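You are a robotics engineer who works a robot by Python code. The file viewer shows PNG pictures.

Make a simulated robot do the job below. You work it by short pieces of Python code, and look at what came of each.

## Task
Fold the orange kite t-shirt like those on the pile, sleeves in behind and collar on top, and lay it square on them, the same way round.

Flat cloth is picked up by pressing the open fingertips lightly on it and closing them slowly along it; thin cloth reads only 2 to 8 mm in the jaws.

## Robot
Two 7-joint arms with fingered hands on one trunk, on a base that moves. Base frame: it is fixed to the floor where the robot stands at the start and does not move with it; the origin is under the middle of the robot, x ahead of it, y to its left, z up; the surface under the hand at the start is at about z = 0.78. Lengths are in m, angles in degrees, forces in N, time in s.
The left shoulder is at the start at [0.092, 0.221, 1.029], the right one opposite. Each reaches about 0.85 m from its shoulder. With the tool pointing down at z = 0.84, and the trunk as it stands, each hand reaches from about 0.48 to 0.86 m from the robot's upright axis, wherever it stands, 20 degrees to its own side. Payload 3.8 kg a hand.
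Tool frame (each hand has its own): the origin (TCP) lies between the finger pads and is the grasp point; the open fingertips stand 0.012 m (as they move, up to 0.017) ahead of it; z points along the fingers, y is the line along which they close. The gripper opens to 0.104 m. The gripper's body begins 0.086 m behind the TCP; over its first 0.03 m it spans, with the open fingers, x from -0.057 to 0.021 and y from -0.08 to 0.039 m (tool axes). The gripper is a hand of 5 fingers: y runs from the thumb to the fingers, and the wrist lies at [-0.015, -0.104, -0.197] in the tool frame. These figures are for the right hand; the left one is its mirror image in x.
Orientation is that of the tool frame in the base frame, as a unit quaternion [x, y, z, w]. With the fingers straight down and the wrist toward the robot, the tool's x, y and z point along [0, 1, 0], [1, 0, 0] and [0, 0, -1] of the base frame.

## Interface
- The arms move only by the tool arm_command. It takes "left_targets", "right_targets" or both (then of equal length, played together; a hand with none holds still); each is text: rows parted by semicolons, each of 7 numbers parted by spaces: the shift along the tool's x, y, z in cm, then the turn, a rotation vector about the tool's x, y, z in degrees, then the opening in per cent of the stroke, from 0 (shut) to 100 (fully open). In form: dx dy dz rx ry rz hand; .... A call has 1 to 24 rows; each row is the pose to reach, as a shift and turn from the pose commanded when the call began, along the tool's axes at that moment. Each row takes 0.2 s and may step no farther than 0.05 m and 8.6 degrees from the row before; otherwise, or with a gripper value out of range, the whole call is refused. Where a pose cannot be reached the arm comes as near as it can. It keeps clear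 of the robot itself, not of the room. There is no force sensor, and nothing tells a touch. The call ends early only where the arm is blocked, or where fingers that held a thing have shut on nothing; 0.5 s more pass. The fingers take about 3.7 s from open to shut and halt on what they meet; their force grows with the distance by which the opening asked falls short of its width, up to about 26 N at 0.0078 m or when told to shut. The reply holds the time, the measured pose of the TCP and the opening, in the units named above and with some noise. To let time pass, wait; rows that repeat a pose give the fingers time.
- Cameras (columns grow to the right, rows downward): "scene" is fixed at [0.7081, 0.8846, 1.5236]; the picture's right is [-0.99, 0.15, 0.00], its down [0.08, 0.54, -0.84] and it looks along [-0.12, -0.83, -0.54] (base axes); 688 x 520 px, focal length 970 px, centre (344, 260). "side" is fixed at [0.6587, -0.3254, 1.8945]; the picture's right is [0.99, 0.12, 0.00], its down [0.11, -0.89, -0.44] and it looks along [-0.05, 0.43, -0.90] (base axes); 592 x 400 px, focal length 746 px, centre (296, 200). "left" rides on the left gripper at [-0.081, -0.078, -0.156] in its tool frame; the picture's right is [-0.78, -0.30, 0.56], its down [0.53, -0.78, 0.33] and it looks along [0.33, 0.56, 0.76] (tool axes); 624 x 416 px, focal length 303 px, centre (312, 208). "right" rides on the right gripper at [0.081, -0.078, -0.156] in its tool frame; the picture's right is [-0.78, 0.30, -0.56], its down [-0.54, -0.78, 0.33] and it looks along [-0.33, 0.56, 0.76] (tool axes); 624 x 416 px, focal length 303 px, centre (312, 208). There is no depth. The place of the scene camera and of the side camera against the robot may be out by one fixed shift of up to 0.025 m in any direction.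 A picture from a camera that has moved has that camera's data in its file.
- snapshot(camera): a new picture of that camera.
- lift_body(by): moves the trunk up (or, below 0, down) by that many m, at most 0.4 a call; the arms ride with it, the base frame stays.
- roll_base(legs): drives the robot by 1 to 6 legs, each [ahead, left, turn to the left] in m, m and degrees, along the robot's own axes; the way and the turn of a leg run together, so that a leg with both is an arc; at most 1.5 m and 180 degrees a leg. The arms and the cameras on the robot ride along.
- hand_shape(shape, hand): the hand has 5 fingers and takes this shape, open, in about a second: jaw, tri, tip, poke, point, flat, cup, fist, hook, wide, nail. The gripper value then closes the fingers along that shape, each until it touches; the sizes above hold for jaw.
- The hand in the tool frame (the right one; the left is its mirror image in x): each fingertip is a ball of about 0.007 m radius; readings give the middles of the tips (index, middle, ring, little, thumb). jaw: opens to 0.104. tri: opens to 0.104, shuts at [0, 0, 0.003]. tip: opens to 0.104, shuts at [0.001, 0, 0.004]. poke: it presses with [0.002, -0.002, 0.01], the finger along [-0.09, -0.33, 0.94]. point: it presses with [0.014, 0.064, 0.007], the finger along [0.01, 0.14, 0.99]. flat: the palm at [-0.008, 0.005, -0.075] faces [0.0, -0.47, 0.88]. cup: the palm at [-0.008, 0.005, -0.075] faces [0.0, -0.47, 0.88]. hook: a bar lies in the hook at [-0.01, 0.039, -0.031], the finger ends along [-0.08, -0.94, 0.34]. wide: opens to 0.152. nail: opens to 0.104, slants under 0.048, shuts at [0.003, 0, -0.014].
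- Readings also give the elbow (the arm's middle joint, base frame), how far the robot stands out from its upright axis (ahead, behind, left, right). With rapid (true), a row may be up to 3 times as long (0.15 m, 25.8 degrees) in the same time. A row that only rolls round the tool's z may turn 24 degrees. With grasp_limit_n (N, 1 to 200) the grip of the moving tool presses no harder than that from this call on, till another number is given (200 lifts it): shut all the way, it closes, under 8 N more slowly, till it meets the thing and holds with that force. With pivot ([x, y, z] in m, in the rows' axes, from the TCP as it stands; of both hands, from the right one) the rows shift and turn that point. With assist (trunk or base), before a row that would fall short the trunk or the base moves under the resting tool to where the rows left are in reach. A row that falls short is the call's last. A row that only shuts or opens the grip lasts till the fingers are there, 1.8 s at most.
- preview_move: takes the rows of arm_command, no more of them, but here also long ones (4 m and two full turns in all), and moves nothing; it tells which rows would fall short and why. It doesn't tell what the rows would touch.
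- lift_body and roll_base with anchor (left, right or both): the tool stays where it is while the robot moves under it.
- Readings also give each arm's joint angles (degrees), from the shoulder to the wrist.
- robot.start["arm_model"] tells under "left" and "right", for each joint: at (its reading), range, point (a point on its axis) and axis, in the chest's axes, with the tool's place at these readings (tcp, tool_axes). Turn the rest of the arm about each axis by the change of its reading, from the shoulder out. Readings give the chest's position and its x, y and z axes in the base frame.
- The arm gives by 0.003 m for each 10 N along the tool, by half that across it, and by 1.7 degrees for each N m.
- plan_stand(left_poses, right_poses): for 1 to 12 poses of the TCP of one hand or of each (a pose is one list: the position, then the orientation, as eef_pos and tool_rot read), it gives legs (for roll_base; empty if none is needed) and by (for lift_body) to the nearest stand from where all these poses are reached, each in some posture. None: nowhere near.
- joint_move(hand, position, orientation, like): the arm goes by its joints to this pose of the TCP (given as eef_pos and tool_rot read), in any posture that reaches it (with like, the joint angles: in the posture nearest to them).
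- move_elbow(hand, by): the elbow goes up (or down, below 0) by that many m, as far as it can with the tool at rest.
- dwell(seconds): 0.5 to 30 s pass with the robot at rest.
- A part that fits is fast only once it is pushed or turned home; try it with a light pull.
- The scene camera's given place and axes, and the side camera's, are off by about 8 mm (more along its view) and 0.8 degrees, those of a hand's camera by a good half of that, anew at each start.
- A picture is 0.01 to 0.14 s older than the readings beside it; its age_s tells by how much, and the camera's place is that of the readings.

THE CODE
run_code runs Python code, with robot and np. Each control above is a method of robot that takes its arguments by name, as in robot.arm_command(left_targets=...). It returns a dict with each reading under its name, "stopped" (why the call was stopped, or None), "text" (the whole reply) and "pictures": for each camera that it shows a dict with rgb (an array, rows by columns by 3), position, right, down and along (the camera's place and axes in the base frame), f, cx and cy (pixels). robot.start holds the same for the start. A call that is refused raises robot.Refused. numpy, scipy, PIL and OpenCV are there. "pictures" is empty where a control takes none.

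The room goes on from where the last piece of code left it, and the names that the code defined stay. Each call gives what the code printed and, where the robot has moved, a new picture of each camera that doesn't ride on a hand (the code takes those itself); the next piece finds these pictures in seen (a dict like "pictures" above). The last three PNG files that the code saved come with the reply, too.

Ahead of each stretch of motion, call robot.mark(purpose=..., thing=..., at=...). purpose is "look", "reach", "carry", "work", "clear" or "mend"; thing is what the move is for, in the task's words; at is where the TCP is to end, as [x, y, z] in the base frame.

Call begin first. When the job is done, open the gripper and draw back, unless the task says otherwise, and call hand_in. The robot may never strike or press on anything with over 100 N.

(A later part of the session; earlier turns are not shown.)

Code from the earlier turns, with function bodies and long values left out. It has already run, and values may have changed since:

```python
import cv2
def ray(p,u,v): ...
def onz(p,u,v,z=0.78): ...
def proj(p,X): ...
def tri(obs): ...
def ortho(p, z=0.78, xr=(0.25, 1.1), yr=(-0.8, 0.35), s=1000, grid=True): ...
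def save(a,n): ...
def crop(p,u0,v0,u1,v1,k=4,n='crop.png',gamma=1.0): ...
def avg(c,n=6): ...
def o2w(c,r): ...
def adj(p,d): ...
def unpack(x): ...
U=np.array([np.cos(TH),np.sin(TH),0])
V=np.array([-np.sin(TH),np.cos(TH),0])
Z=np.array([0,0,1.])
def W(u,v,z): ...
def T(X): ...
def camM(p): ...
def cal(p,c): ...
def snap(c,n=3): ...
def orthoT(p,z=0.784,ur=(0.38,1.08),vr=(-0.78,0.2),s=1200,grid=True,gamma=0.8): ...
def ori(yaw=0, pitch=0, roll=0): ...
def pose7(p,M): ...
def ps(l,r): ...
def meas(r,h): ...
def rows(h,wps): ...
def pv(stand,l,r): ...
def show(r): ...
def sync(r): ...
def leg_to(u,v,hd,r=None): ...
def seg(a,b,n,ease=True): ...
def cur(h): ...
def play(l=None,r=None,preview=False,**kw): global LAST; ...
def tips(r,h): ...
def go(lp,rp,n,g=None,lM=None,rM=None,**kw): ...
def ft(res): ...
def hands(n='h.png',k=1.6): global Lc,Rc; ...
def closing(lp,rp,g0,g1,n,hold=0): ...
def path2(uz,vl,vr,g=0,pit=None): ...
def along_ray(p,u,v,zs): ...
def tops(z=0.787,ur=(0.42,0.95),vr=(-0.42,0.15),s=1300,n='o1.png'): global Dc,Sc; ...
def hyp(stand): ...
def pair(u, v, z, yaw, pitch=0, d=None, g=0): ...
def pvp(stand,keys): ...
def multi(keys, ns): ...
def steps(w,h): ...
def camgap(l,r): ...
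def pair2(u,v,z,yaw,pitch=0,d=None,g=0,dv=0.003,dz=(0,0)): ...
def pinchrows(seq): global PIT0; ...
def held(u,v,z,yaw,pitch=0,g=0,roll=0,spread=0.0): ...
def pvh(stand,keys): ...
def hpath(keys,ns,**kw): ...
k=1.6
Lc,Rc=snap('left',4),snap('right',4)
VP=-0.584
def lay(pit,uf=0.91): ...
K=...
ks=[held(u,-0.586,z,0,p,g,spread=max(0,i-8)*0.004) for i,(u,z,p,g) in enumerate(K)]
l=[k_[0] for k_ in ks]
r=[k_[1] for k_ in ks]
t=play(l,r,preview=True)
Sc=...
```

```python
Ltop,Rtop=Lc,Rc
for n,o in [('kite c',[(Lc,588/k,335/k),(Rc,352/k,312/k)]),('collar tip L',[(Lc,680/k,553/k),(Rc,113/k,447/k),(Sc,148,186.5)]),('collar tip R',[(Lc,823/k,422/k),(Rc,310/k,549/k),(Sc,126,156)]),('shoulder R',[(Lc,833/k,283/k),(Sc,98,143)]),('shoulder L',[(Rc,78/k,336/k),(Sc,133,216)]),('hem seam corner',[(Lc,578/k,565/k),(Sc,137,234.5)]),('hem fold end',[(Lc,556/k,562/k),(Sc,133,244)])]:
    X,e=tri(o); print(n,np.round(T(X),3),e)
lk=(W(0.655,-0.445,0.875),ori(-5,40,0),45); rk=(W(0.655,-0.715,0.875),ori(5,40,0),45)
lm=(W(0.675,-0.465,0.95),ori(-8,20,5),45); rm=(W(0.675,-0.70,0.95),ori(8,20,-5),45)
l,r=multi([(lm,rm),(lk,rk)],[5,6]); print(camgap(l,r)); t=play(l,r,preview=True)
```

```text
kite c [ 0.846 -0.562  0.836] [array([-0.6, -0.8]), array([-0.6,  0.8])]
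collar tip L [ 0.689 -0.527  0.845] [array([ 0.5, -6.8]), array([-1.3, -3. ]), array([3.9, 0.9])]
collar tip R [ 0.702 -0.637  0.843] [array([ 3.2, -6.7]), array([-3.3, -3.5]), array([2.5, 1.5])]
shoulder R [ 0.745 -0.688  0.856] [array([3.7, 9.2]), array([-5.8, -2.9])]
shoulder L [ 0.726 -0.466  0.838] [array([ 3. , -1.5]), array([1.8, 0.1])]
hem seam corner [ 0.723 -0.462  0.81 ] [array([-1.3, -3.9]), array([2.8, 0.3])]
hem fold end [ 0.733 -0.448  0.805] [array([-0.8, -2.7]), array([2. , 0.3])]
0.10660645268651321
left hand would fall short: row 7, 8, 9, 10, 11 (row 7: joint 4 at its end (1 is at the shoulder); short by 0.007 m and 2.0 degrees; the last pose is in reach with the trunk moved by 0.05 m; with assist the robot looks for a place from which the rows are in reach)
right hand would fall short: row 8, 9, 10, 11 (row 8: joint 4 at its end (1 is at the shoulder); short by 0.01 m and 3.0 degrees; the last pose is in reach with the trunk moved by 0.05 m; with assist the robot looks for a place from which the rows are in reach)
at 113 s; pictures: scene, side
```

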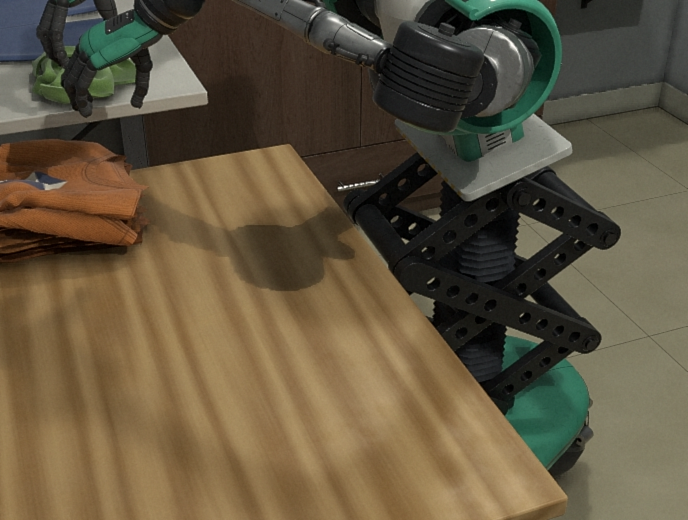

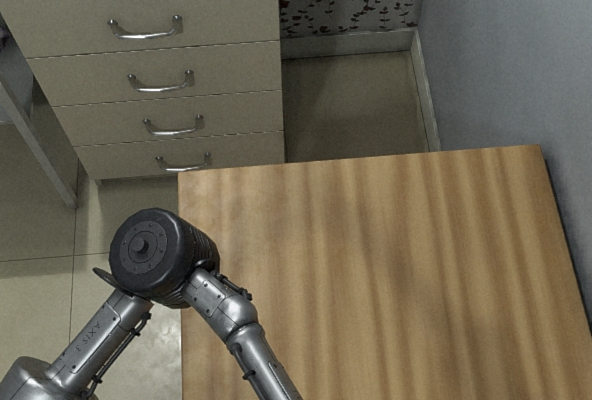

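```python
robot.mark(purpose='mend',thing='orange kite t-shirt, side folds that rolled out',at=[float(a) for a in W(0.665,-0.44,0.865)])
LAST=robot.roll_base(legs=[[-0.08,0,0]]); sync(LAST); show(LAST)
Ltop2,Rtop2=snap('left'),snap('right')
lk=(W(0.665,-0.435,0.865),ori(-5,42,0),45); rk=(W(0.665,-0.725,0.865),ori(5,42,0),45)
l,r=multi([(lk,rk)],[9]); print(camgap(l,r)); t=play(l,r,preview=True)
if 'every row' in t:
    res=play(l,r); Lc,Rc=snap('left',5),snap('right',5)
    crop(Lc,230,0,624,330,3,'c1.png',0.6); crop(Rc,0,0,394,330,3,'c2.png',0.55)
    save(np.hstack([orthoT(Ltop2,0.845,(0.66,0.97),(-0.75,-0.42),2200),orthoT(Rtop2,0.845,(0.66,0.97),(-0.75,-0.42),2200)]),'o2.png')
```

```text
t 114.4 stop None | base [0.1985, -0.5384, 10.8]
 left T[ 0.653  -0.5014  0.9878] cmdz 0.9878 open 0.0451
 right T[ 0.659  -0.664   0.9896] cmdz 0.9896 open 0.0465
0.10288110566569132
every row is in reach
t 116.6 stop None | base [0.1985, -0.5384, 10.8]
 left T[ 0.6637 -0.4348  0.8656] cmdz 0.8650 open 0.0451
 right T[ 0.6636 -0.7244  0.8665] cmdz 0.8650 open 0.0465
at 117 s; pictures: scene, side, c1.png, c2.png, o2.png
```

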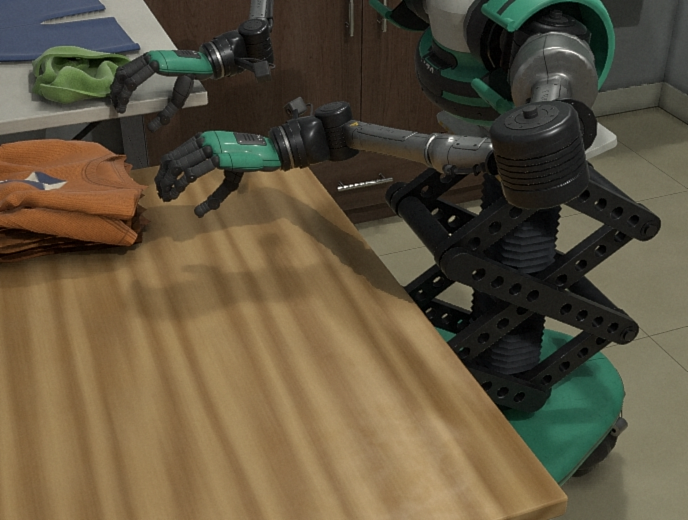

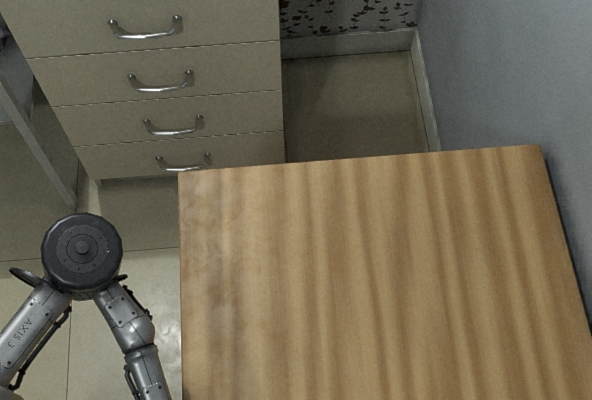

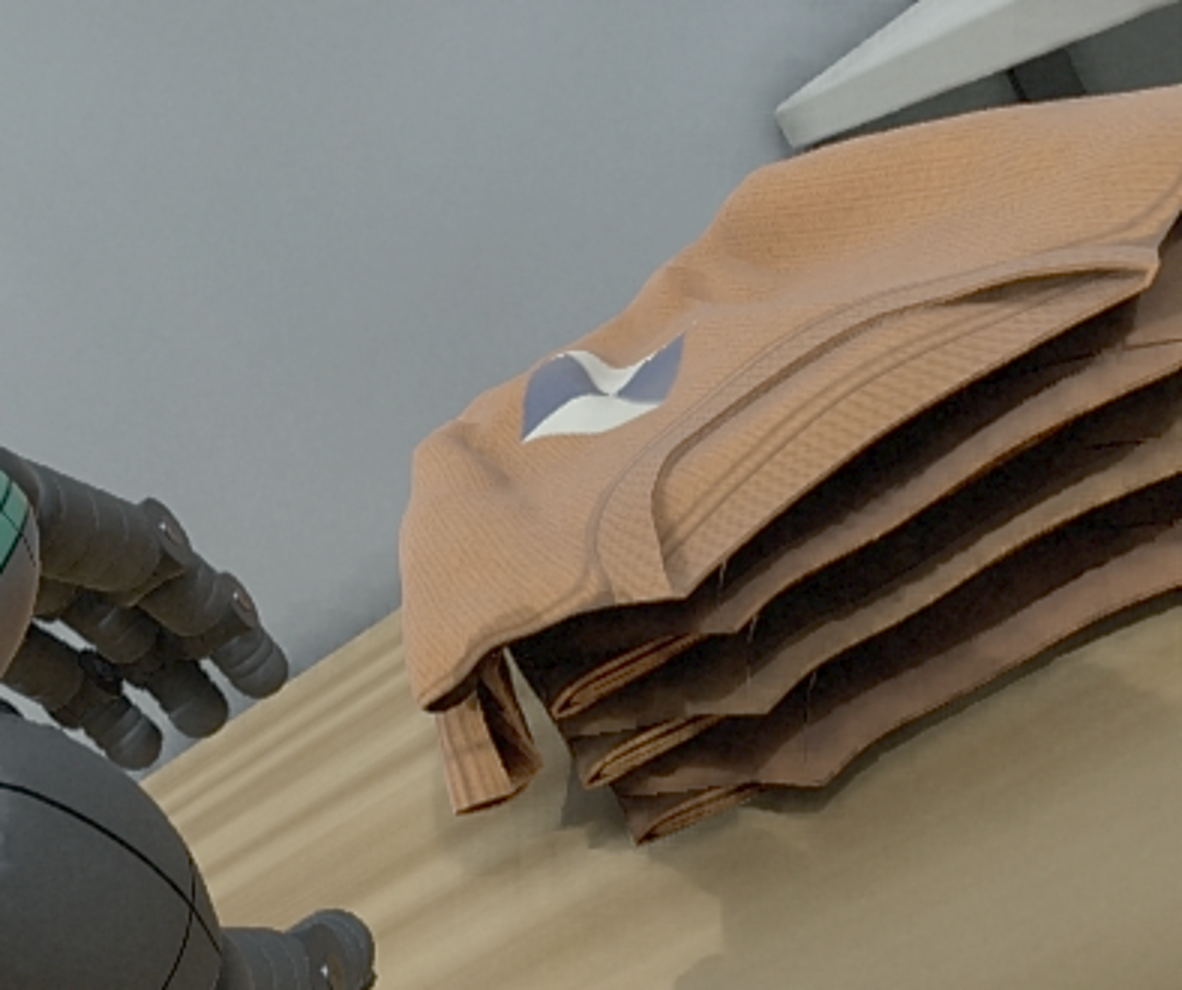

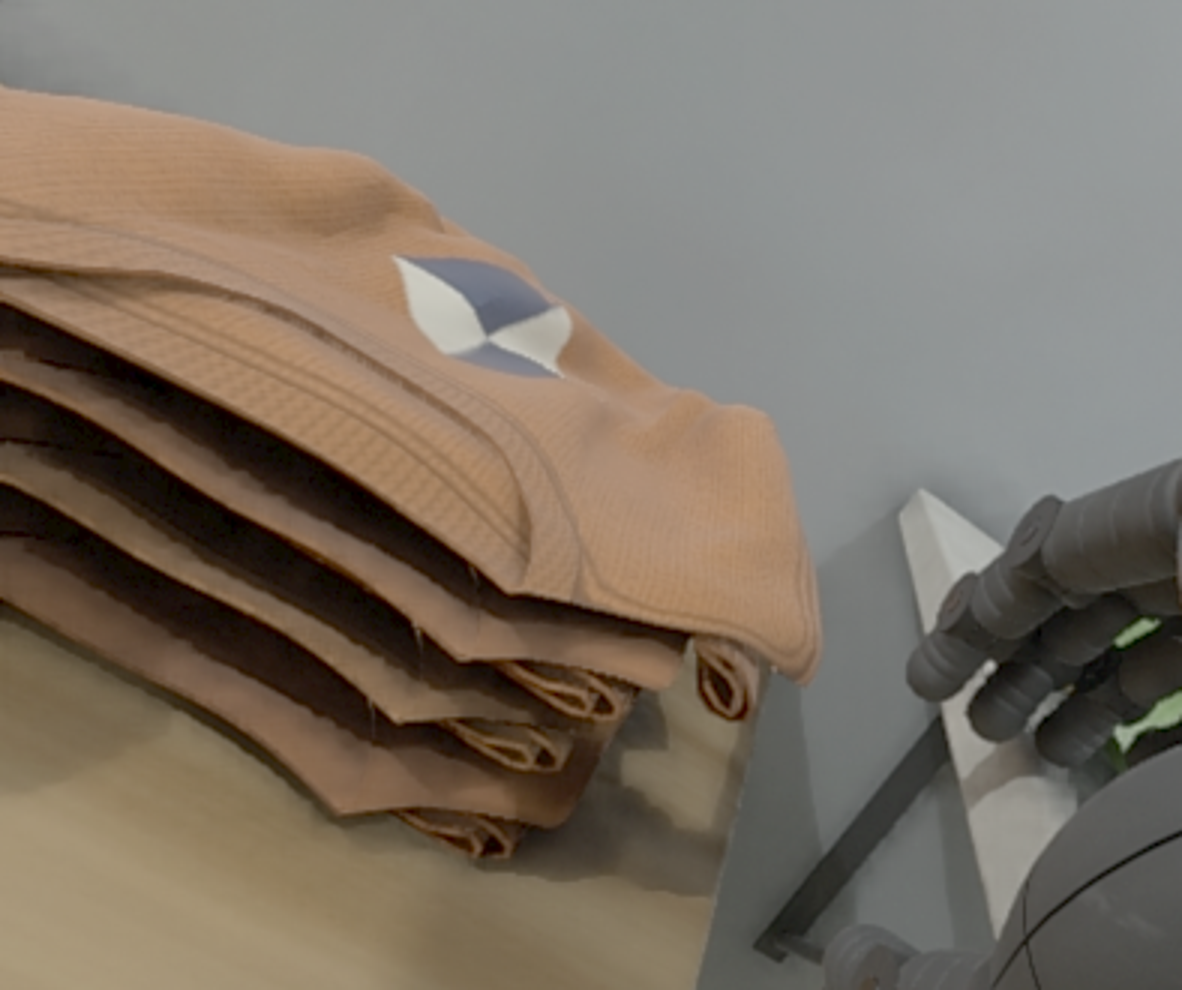

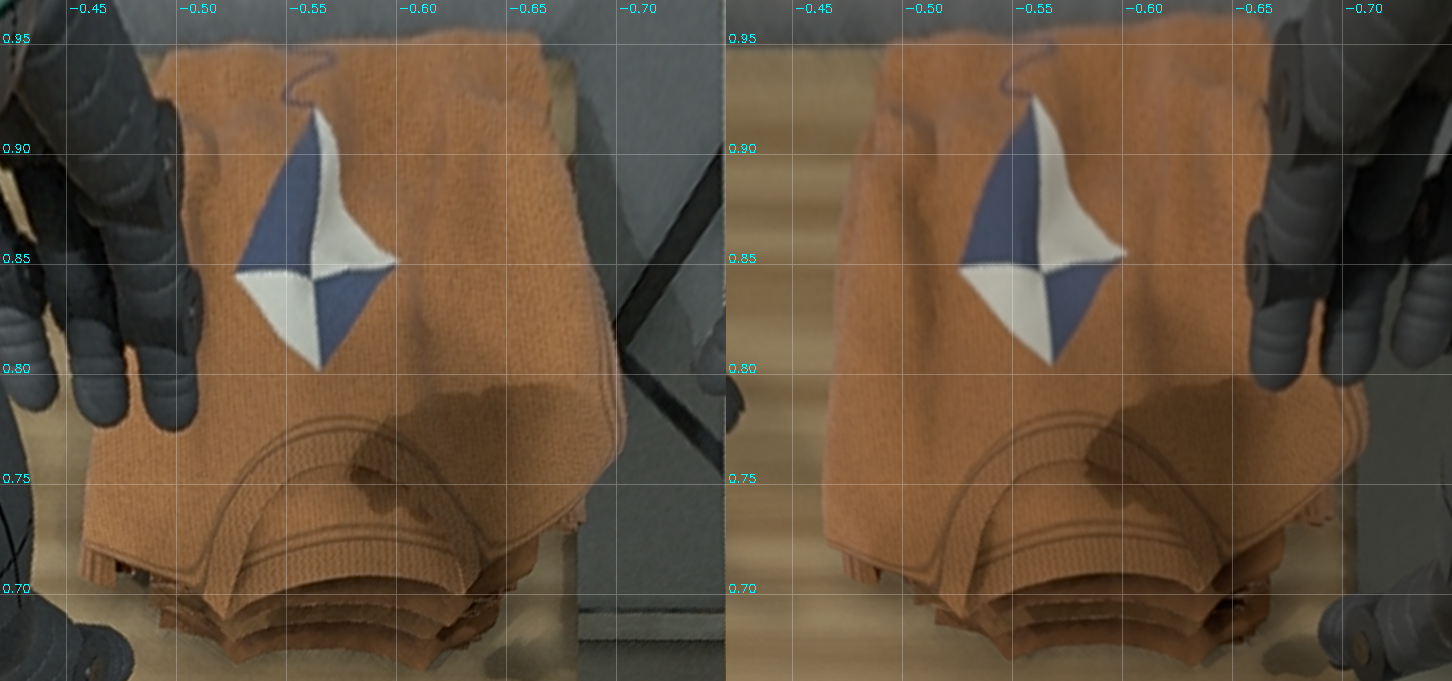

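```python
def orthoF(p,u=0.72,vr=(-0.74,-0.42),zr=(0.77,0.92),s=4000,gamma=0.55):
    Wd=int((vr[1]-vr[0])*s);H=int((zr[1]-zr[0])*s)
    vv,zz=np.meshgrid(vr[1]-np.arange(Wd)/s, zr[1]-np.arange(H)/s)
    X=u*U+vv[...,None]*V+zz[...,None]*Z
    uv=proj(p,X).astype(np.float32); uv[((X-p['position'])@p['along'])<0.02]=-10
    im=cv2.remap(np.ascontiguousarray((255*(p['rgb']/255.)**gamma).astype(np.uint8)),uv[...,0],uv[...,1],cv2.INTER_CUBIC)
    ov=im.copy(); zs=np.arange(np.ceil(zr[0]*50)/50,zr[1],0.02); vs=np.arange(np.ceil(vr[0]*50)/50,vr[1],0.02)
    for x in zs: r_=int(round((zr[1]-x)*s)); cv2.line(ov,(0,r_),(Wd,r_),(255,255,255),1)
    for y in vs: c_=int(round((vr[1]-y)*s)); cv2.line(ov,(c_,0),(c_,H),(255,255,255),1)
    im=cv2.addWeighted(ov,0.25,im,0.75,0)
    for x in zs: r_=int(round((zr[1]-x)*s)); cv2.putText(im,'%.2f'%x,(2,r_-2),0,0.4,(0,255,255),1)
    for y in vs: c_=int(round((vr[1]-y)*s)); cv2.putText(im,'%.2f'%y,(c_+2,12),0,0.4,(0,255,255),1)
    return im
save(np.vstack([orthoF(Lc,0.725,gamma=0.45),orthoF(Rc,0.735,gamma=0.4)]),'f.png')
Sc=snap('scene',4)
def L3(x,y): return (Lc,230+x/3-0.33,y/3-0.33)
def R3(x,y): return (Rc,x/3-0.33,y/3-0.33)
def top(p,u,v): return (p,*proj(p,W(u,v,0.845)))
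for n,o in [('L hem fold end',[L3(458,812),(Sc,133,244),top(Ltop2,0.707,-0.458)]),('L hem flap',[L3(500,800),(Sc,137,234.5)]),('L shoulder end',[L3(425,708),(Sc,133,216),top(Rtop2,0.725,-0.465)]),
 ('R hem loop',[R3(735,718),top(Rtop2,0.734,-0.693)]),('R shoulder end',[R3(807,684),top(Rtop2,0.763,-0.706),(Sc,98,143)]),('kite c',[L3(610,395),R3(488,340),top(Rtop2,0.846,-0.564),top(Ltop2,0.843,-0.562)]),('collar tip L',[L3(685,597),top(Ltop2,0.69,-0.524),(Sc,148,186.5)]),('collar tip R',[R3(512,594),L3(1147,288)])]:
    X,e=tri(o); print(n,np.round(T(X),3),e)
print(T(Lc['position']),T(Rc['position']))
```

```text
L hem fold end [ 0.732 -0.45   0.801] [array([-2.4, -2.2]), array([3., 2.]), array([ 0.8, -2.9])]
L hem flap [ 0.724 -0.467  0.804] [array([-0.4, -6. ]), array([2.3, 2.7])]
L shoulder end [ 0.728 -0.463  0.837] [array([-2.6, -4.6]), array([1.1, 2.2]), array([0.5, 1.8])]
R hem loop [ 0.748 -0.697  0.821] [array([1.3, 0.7]), array([-0.9, -0.6])]
R shoulder end [ 0.745 -0.703  0.848] [array([ 0.8, -5.6]), array([-7. ,  9.1]), array([-6.6, -1.9])]
kite c [ 0.839 -0.564  0.85 ] [array([-2.6,  1.5]), array([2.8, 1. ]), array([-1.9,  0.3]), array([ 1.1, -1.1])]
collar tip L [ 0.692 -0.528  0.841] [array([-6.1, -4.8]), array([ 2.7, -2.1]), array([2.2, 3.1])]
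collar tip R [ 0.698 -0.632  0.838] [array([-0.9,  1.1]), array([-1.2, -1.2])]
[ 0.49120193 -0.50117085  0.92956898] [ 0.49868539 -0.65887335  0.92889798]
at 117 s; pictures: f.png
```

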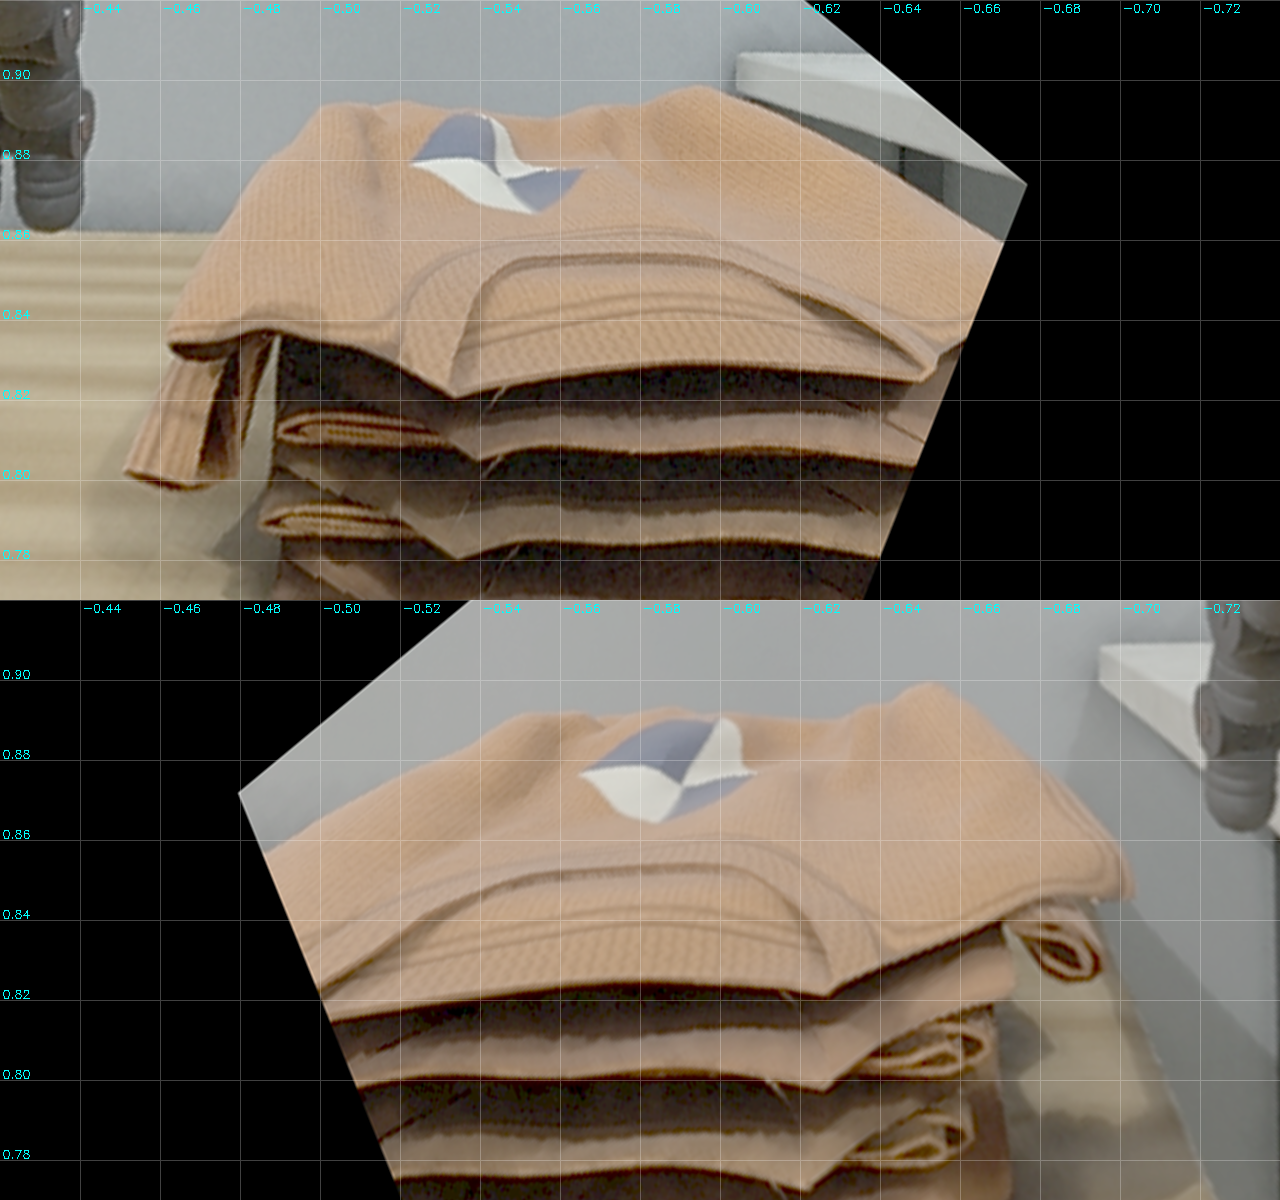

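```python
robot.mark(purpose='mend',thing='orange kite t-shirt, take the hem corners to refold it',at=[float(a) for a in W(0.738,-0.456,0.807)])
lk=(W(0.695,-0.455,0.811),ori(-3,50,0),24); rk=(W(0.705,-0.692,0.828),ori(3,52,0),22)
l,r=multi([(lk,rk)],[7]); print(camgap(l,r)); t=play(l,r,preview=True)
```

```text
0.09410380323148346
every row is in reach
at 117 s; pictures: scene, side
```

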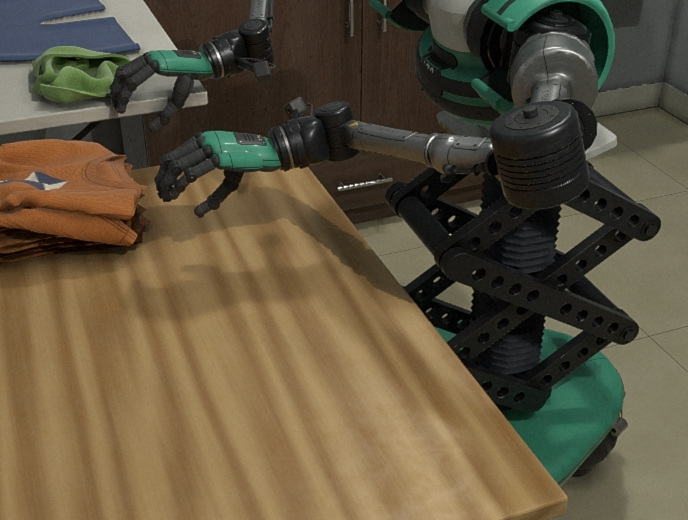

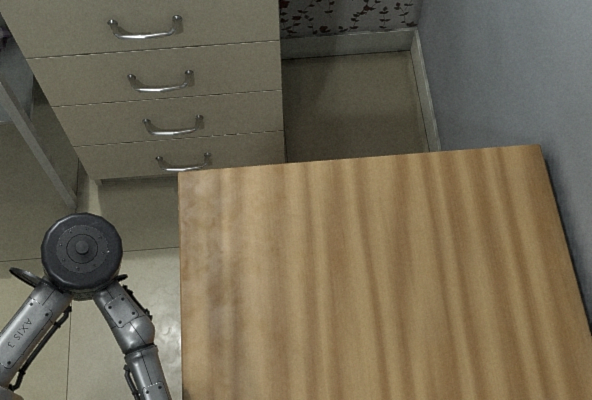

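```python
hands()
tops(0.83,(0.55,1.0),(-0.85,-0.3),1400)
```

```text
at 117 s; pictures: h.png, o1.png
```

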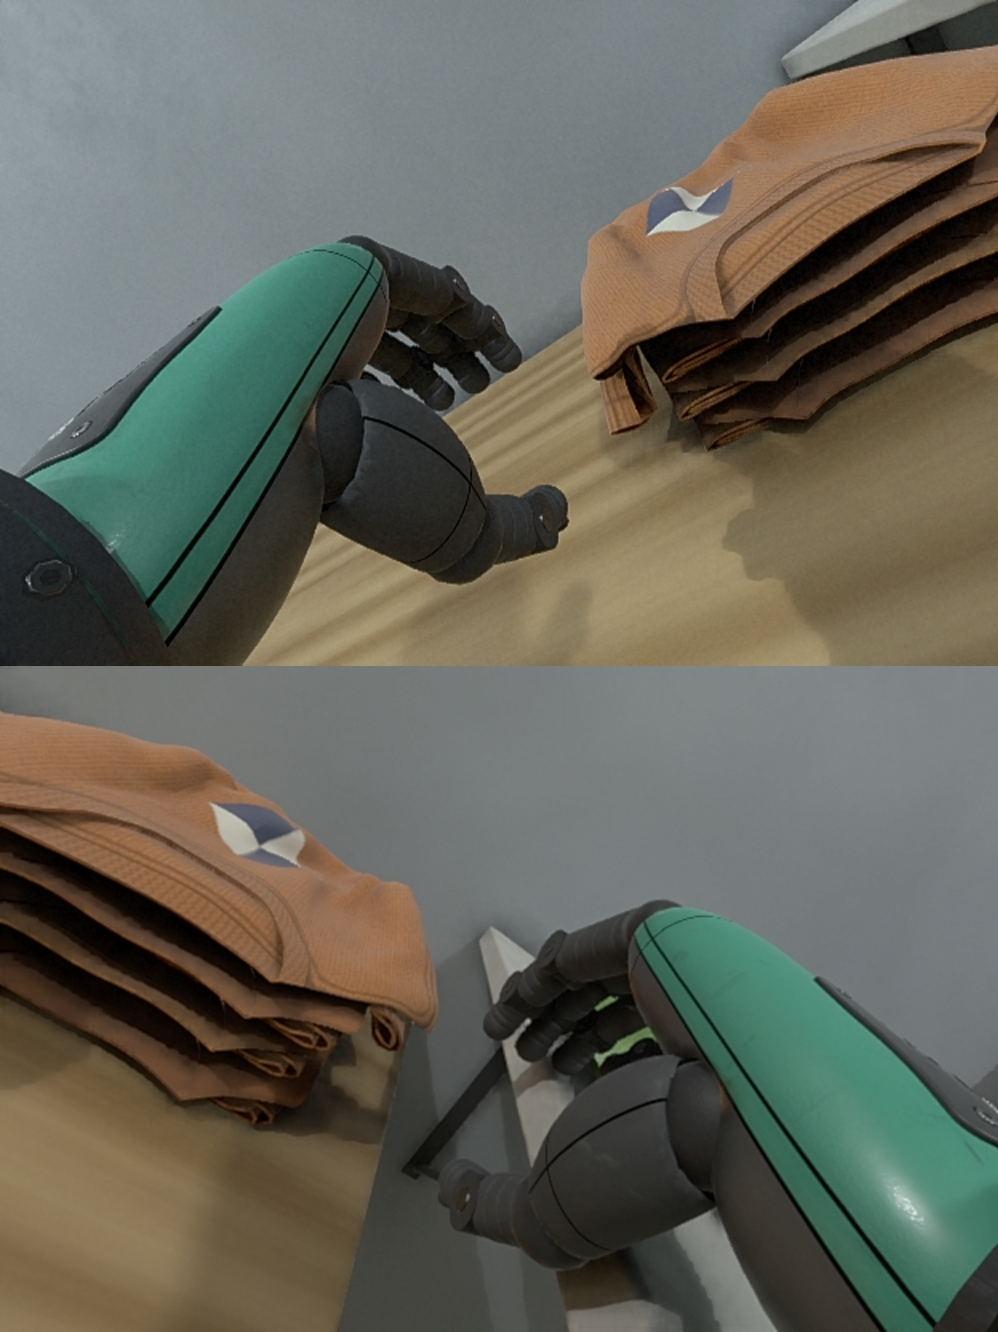

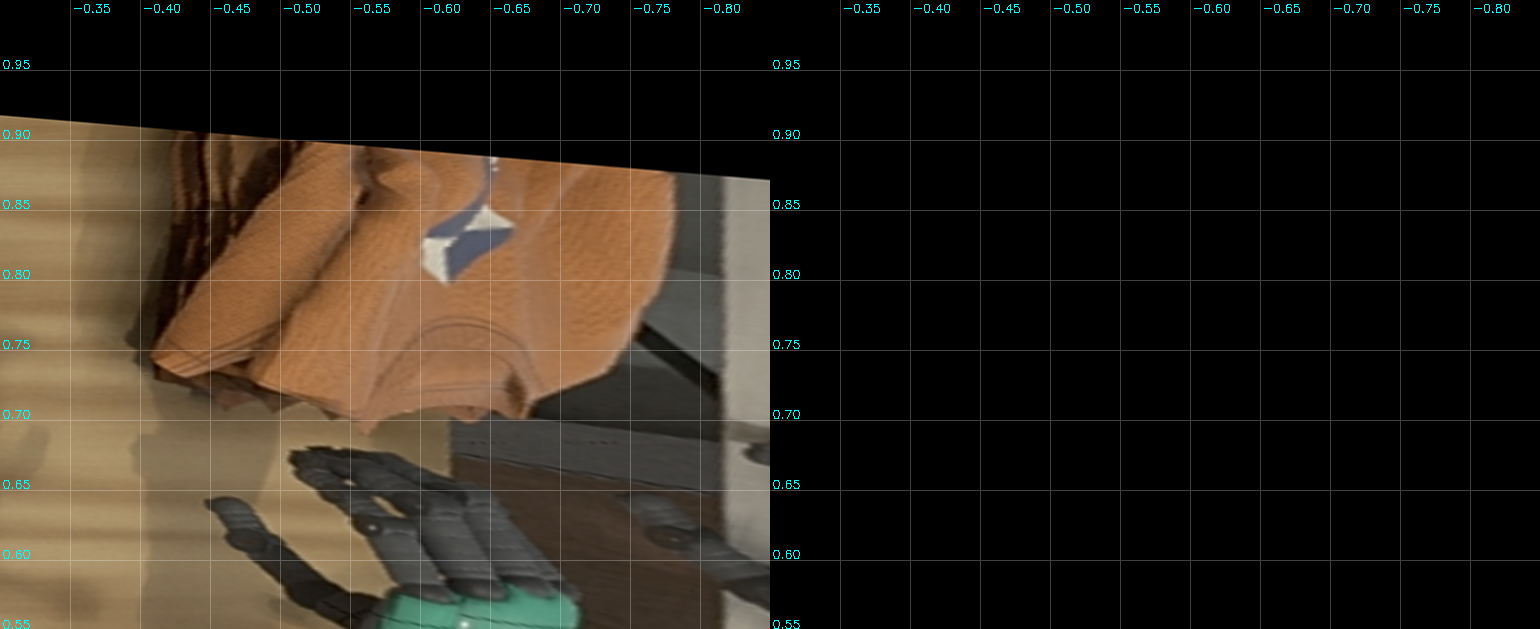

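```python
save(cv2.resize(Sc['rgb'],None,fx=2,fy=2,interpolation=cv2.INTER_CUBIC),'s.png')
crop(Lc,330,20,624,300,4,'cl.png',0.7)
crop(Rc,0,20,300,300,4,'cr.png',0.7)
print(LAST['text'])
```

```text
time: 116.6
left_eef_pos: [0.7426, -0.2795, 0.8656]
left_tool_rot: [0.612, 0.705, 0.27, 0.236]
left_opening: 0.0451
left_shape: jaw
left_fingertips: [[-0.0059, 0.0307, 0.0044], [0.0113, 0.0311, 0.0045], [0.0278, 0.0304, 0.0006], [0.0433, 0.0317, -0.0122], [-0.0008, -0.0309, 0.0031]]
left_joint angles: [109.7, 63.7, -110.7, 133.7, -5.4, -66.6, 100.6]
left_elbow: [0.3521, -0.032, 1.027]
right_eef_pos: [0.8056, -0.5622, 0.8665]
right_tool_rot: [0.55, 0.754, 0.289, 0.213]
right_opening: 0.0465
right_shape: jaw
right_fingertips: [[0.0064, 0.0316, 0.0045], [-0.01, 0.03, 0.0042], [-0.0269, 0.0321, 0.0005], [-0.0429, 0.0327, -0.0129], [0.0004, -0.0307, 0.0031]]
right_joint angles: [102.3, 62.8, -102.4, 131.4, -5.7, -61.7, 96.3]
right_elbow: [0.5302, -0.9529, 1.011]
left joints allow a turn about the tool's z of: [60.0, -90.0]
right joints allow a turn about the tool's z of: [100.0, -60.0]
trunk travel left (down, up): [-0.122, 0.335]
robot x, y, heading: [0.1985, -0.5384, 10.8]
stands out: [0.63, 0.37, 0.54, 0.53]
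chest position: [0.2498, -0.5299, 1.0402]
chest axes: [[0.9413, 0.1788, -0.2864], [-0.1867, 0.9824, -0.0002], [0.2814, 0.0536, 0.9581]]
at 117 s; pictures: s.png, cl.png, cr.png
```

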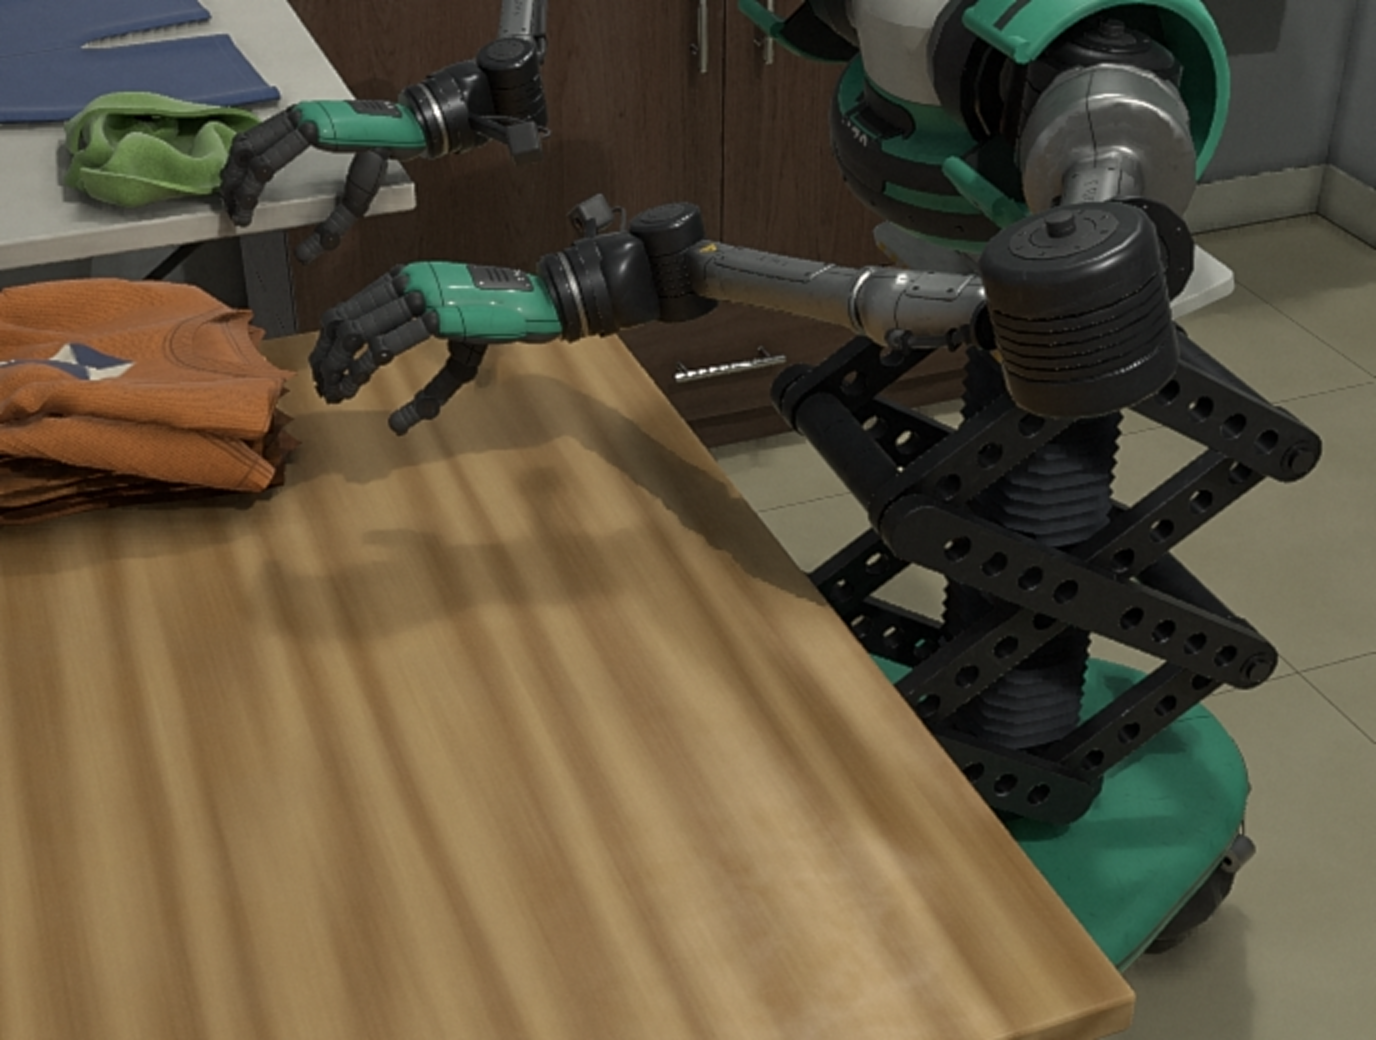

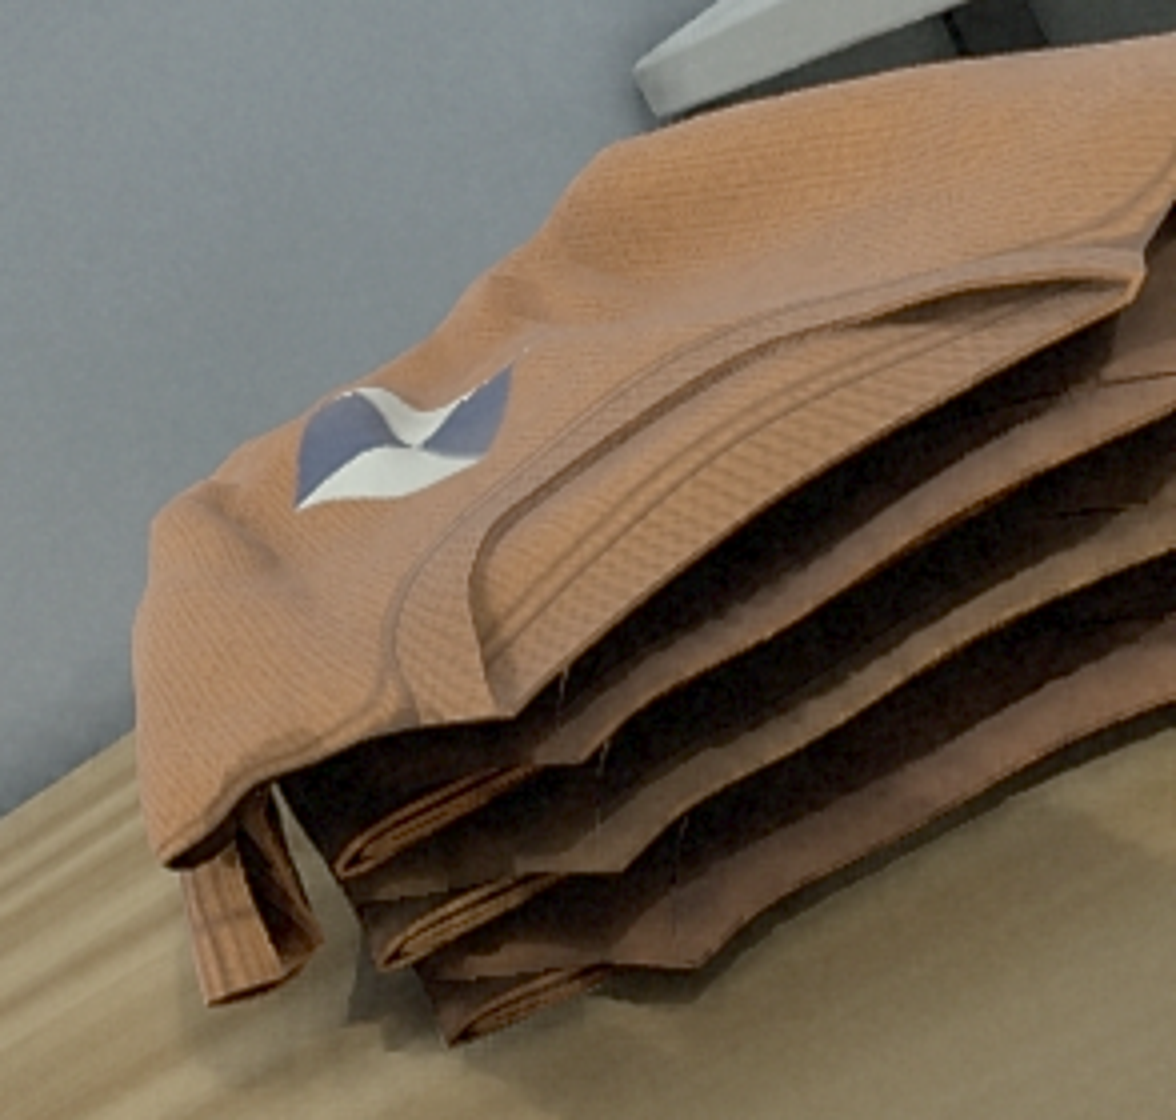

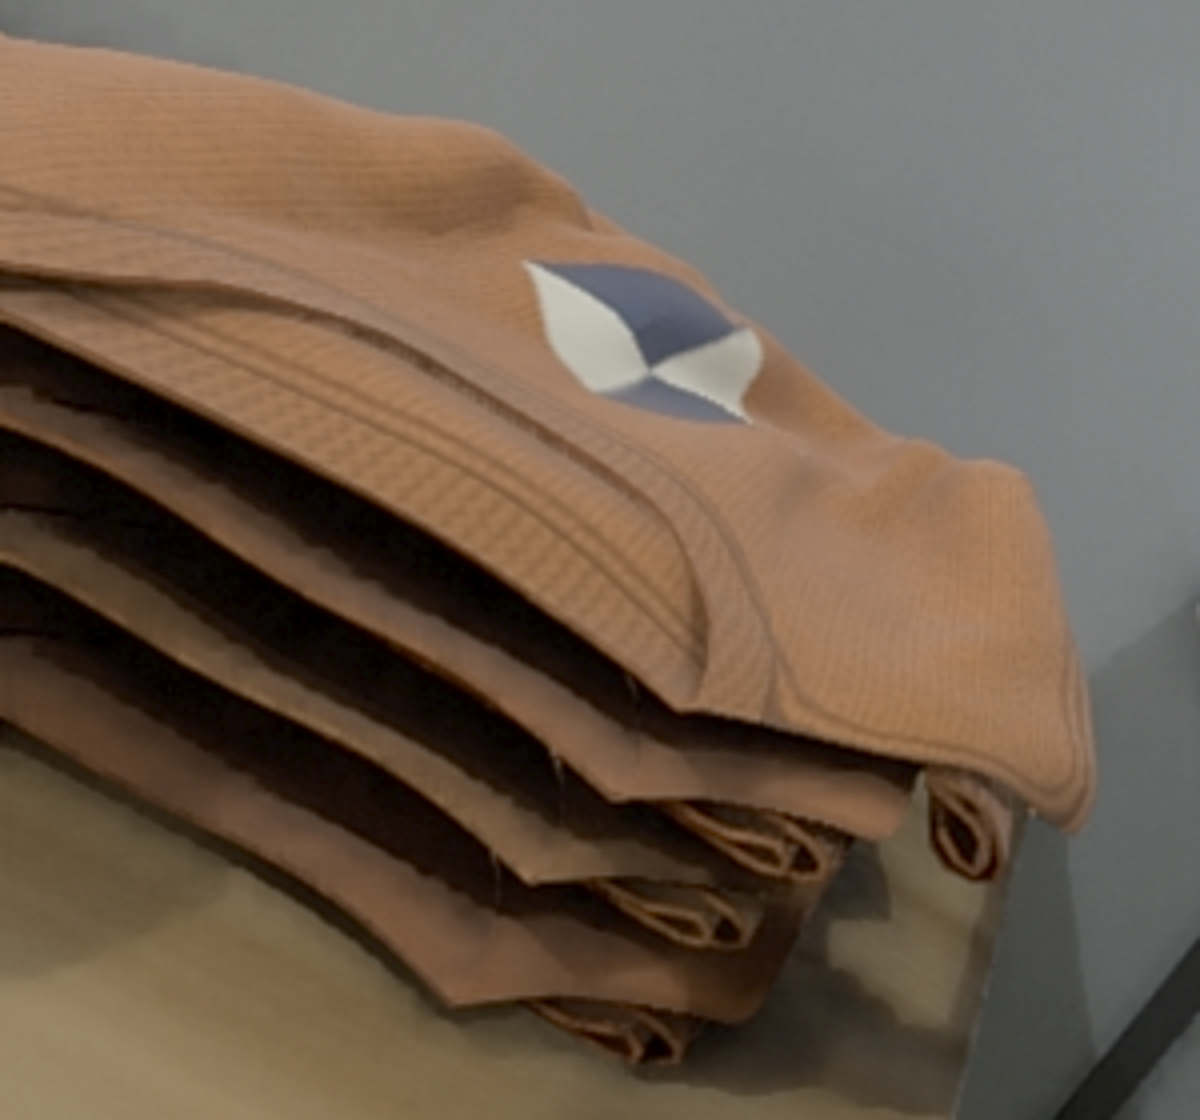

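```python
print([np.round(T(x[-1][0]),4) for x in (l,r)],len(l),len(r))
robot.mark(purpose='mend',thing='orange kite t-shirt (hem corners, to refold it)',at=[float(x) for x in W(0.738,-0.456,0.805)])
res=play(l,r); ft(res)
hands()
Sc=snap('scene'); crop(Sc,0,100,300,300,4,'s.png',0.8)
```

```text
[array([ 0.695, -0.455,  0.811]), array([ 0.705, -0.692,  0.828])] 7 7
t 118.8 stop stopped in row 7 (right hand): the arm was blocked; the commanded pose is now the measured one | base [0.1981, -0.5388, 10.7]
 left T[ 0.6826 -0.4495  0.8293] cmdz 0.8110 open 0.0185
 right T[ 0.6747 -0.7079  0.8573] cmdz 0.8280 open 0.0311
time: 118.8
left_eef_pos: [0.7642, -0.2898, 0.8293]
left_tool_rot: [0.593, 0.699, 0.304, 0.261]
left_opening: 0.0185
left_shape: jaw
left_fingertips: [[-0.005, 0.0099, 0.002], [0.0108, 0.0146, 0.0024], [0.0286, 0.0198, -0.0002], [0.0424, 0.022, -0.0119], [-0.0013, -0.002, -0.0019]]
left_joint angles: [102.0, 56.1, -112.1, 126.2, -18.4, -71.2, 108.4]
left_elbow: [0.3849, -0.049, 1.0019]
right_eef_pos: [0.8129, -0.5437, 0.8573]
right_tool_rot: [0.545, 0.74, 0.312, 0.243]
right_opening: 0.0311
right_shape: jaw
right_fingertips: [[0.0061, 0.0233, 0.0044], [-0.0108, 0.0221, 0.004], [-0.0264, 0.0233, 0.0002], [-0.042, 0.0263, -0.0118], [-0.0001, -0.0232, 0.0035]]
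right_joint angles: [99.4, 57.0, -103.6, 127.8, -14.0, -66.2, 100.1]
right_elbow: [0.549, -0.9321, 0.9979]
left joints allow a turn about the tool's z of: [80.0, -90.0]
right joints allow a turn about the tool's z of: [90.0, -80.0]
trunk travel left (down, up): [-0.122, 0.334]
robot x, y, heading: [0.1981, -0.5388, 10.7]
stands out: [0.64, 0.37, 0.52, 0.52]
chest position: [0.2489, -0.5304, 1.0396]
chest axes: [[0.9414, 0.1781, -0.2864], [-0.1859, 0.9826, 0.0], [0.2814, 0.0533, 0.9581]]
stopped in row 7 (right hand): the arm was blocked; the commanded pose is now the measured one
left [[-0.005, 0.0099, 0.002], [0.0108, 0.0146, 0.0024], [0.0286, 0.0198, -0.0002], [0.0424, 0.022, -0.0119], [-0.0013, -0.002, -0.0019]] tipz [0.8352 0.8383 0.8438 0.8533 0.8291]
right [[0.0061, 0.0233, 0.0044], [-0.0108, 0.0221, 0.004], [-0.0264, 0.0233, 0.0002], [-0.042, 0.0263, -0.0118], [-0.0001, -0.0232, 0.0035]] tipz [0.8711 0.8708 0.8746 0.8853 0.8381]
at 119 s; pictures: scene, side, h.png, s.png
```

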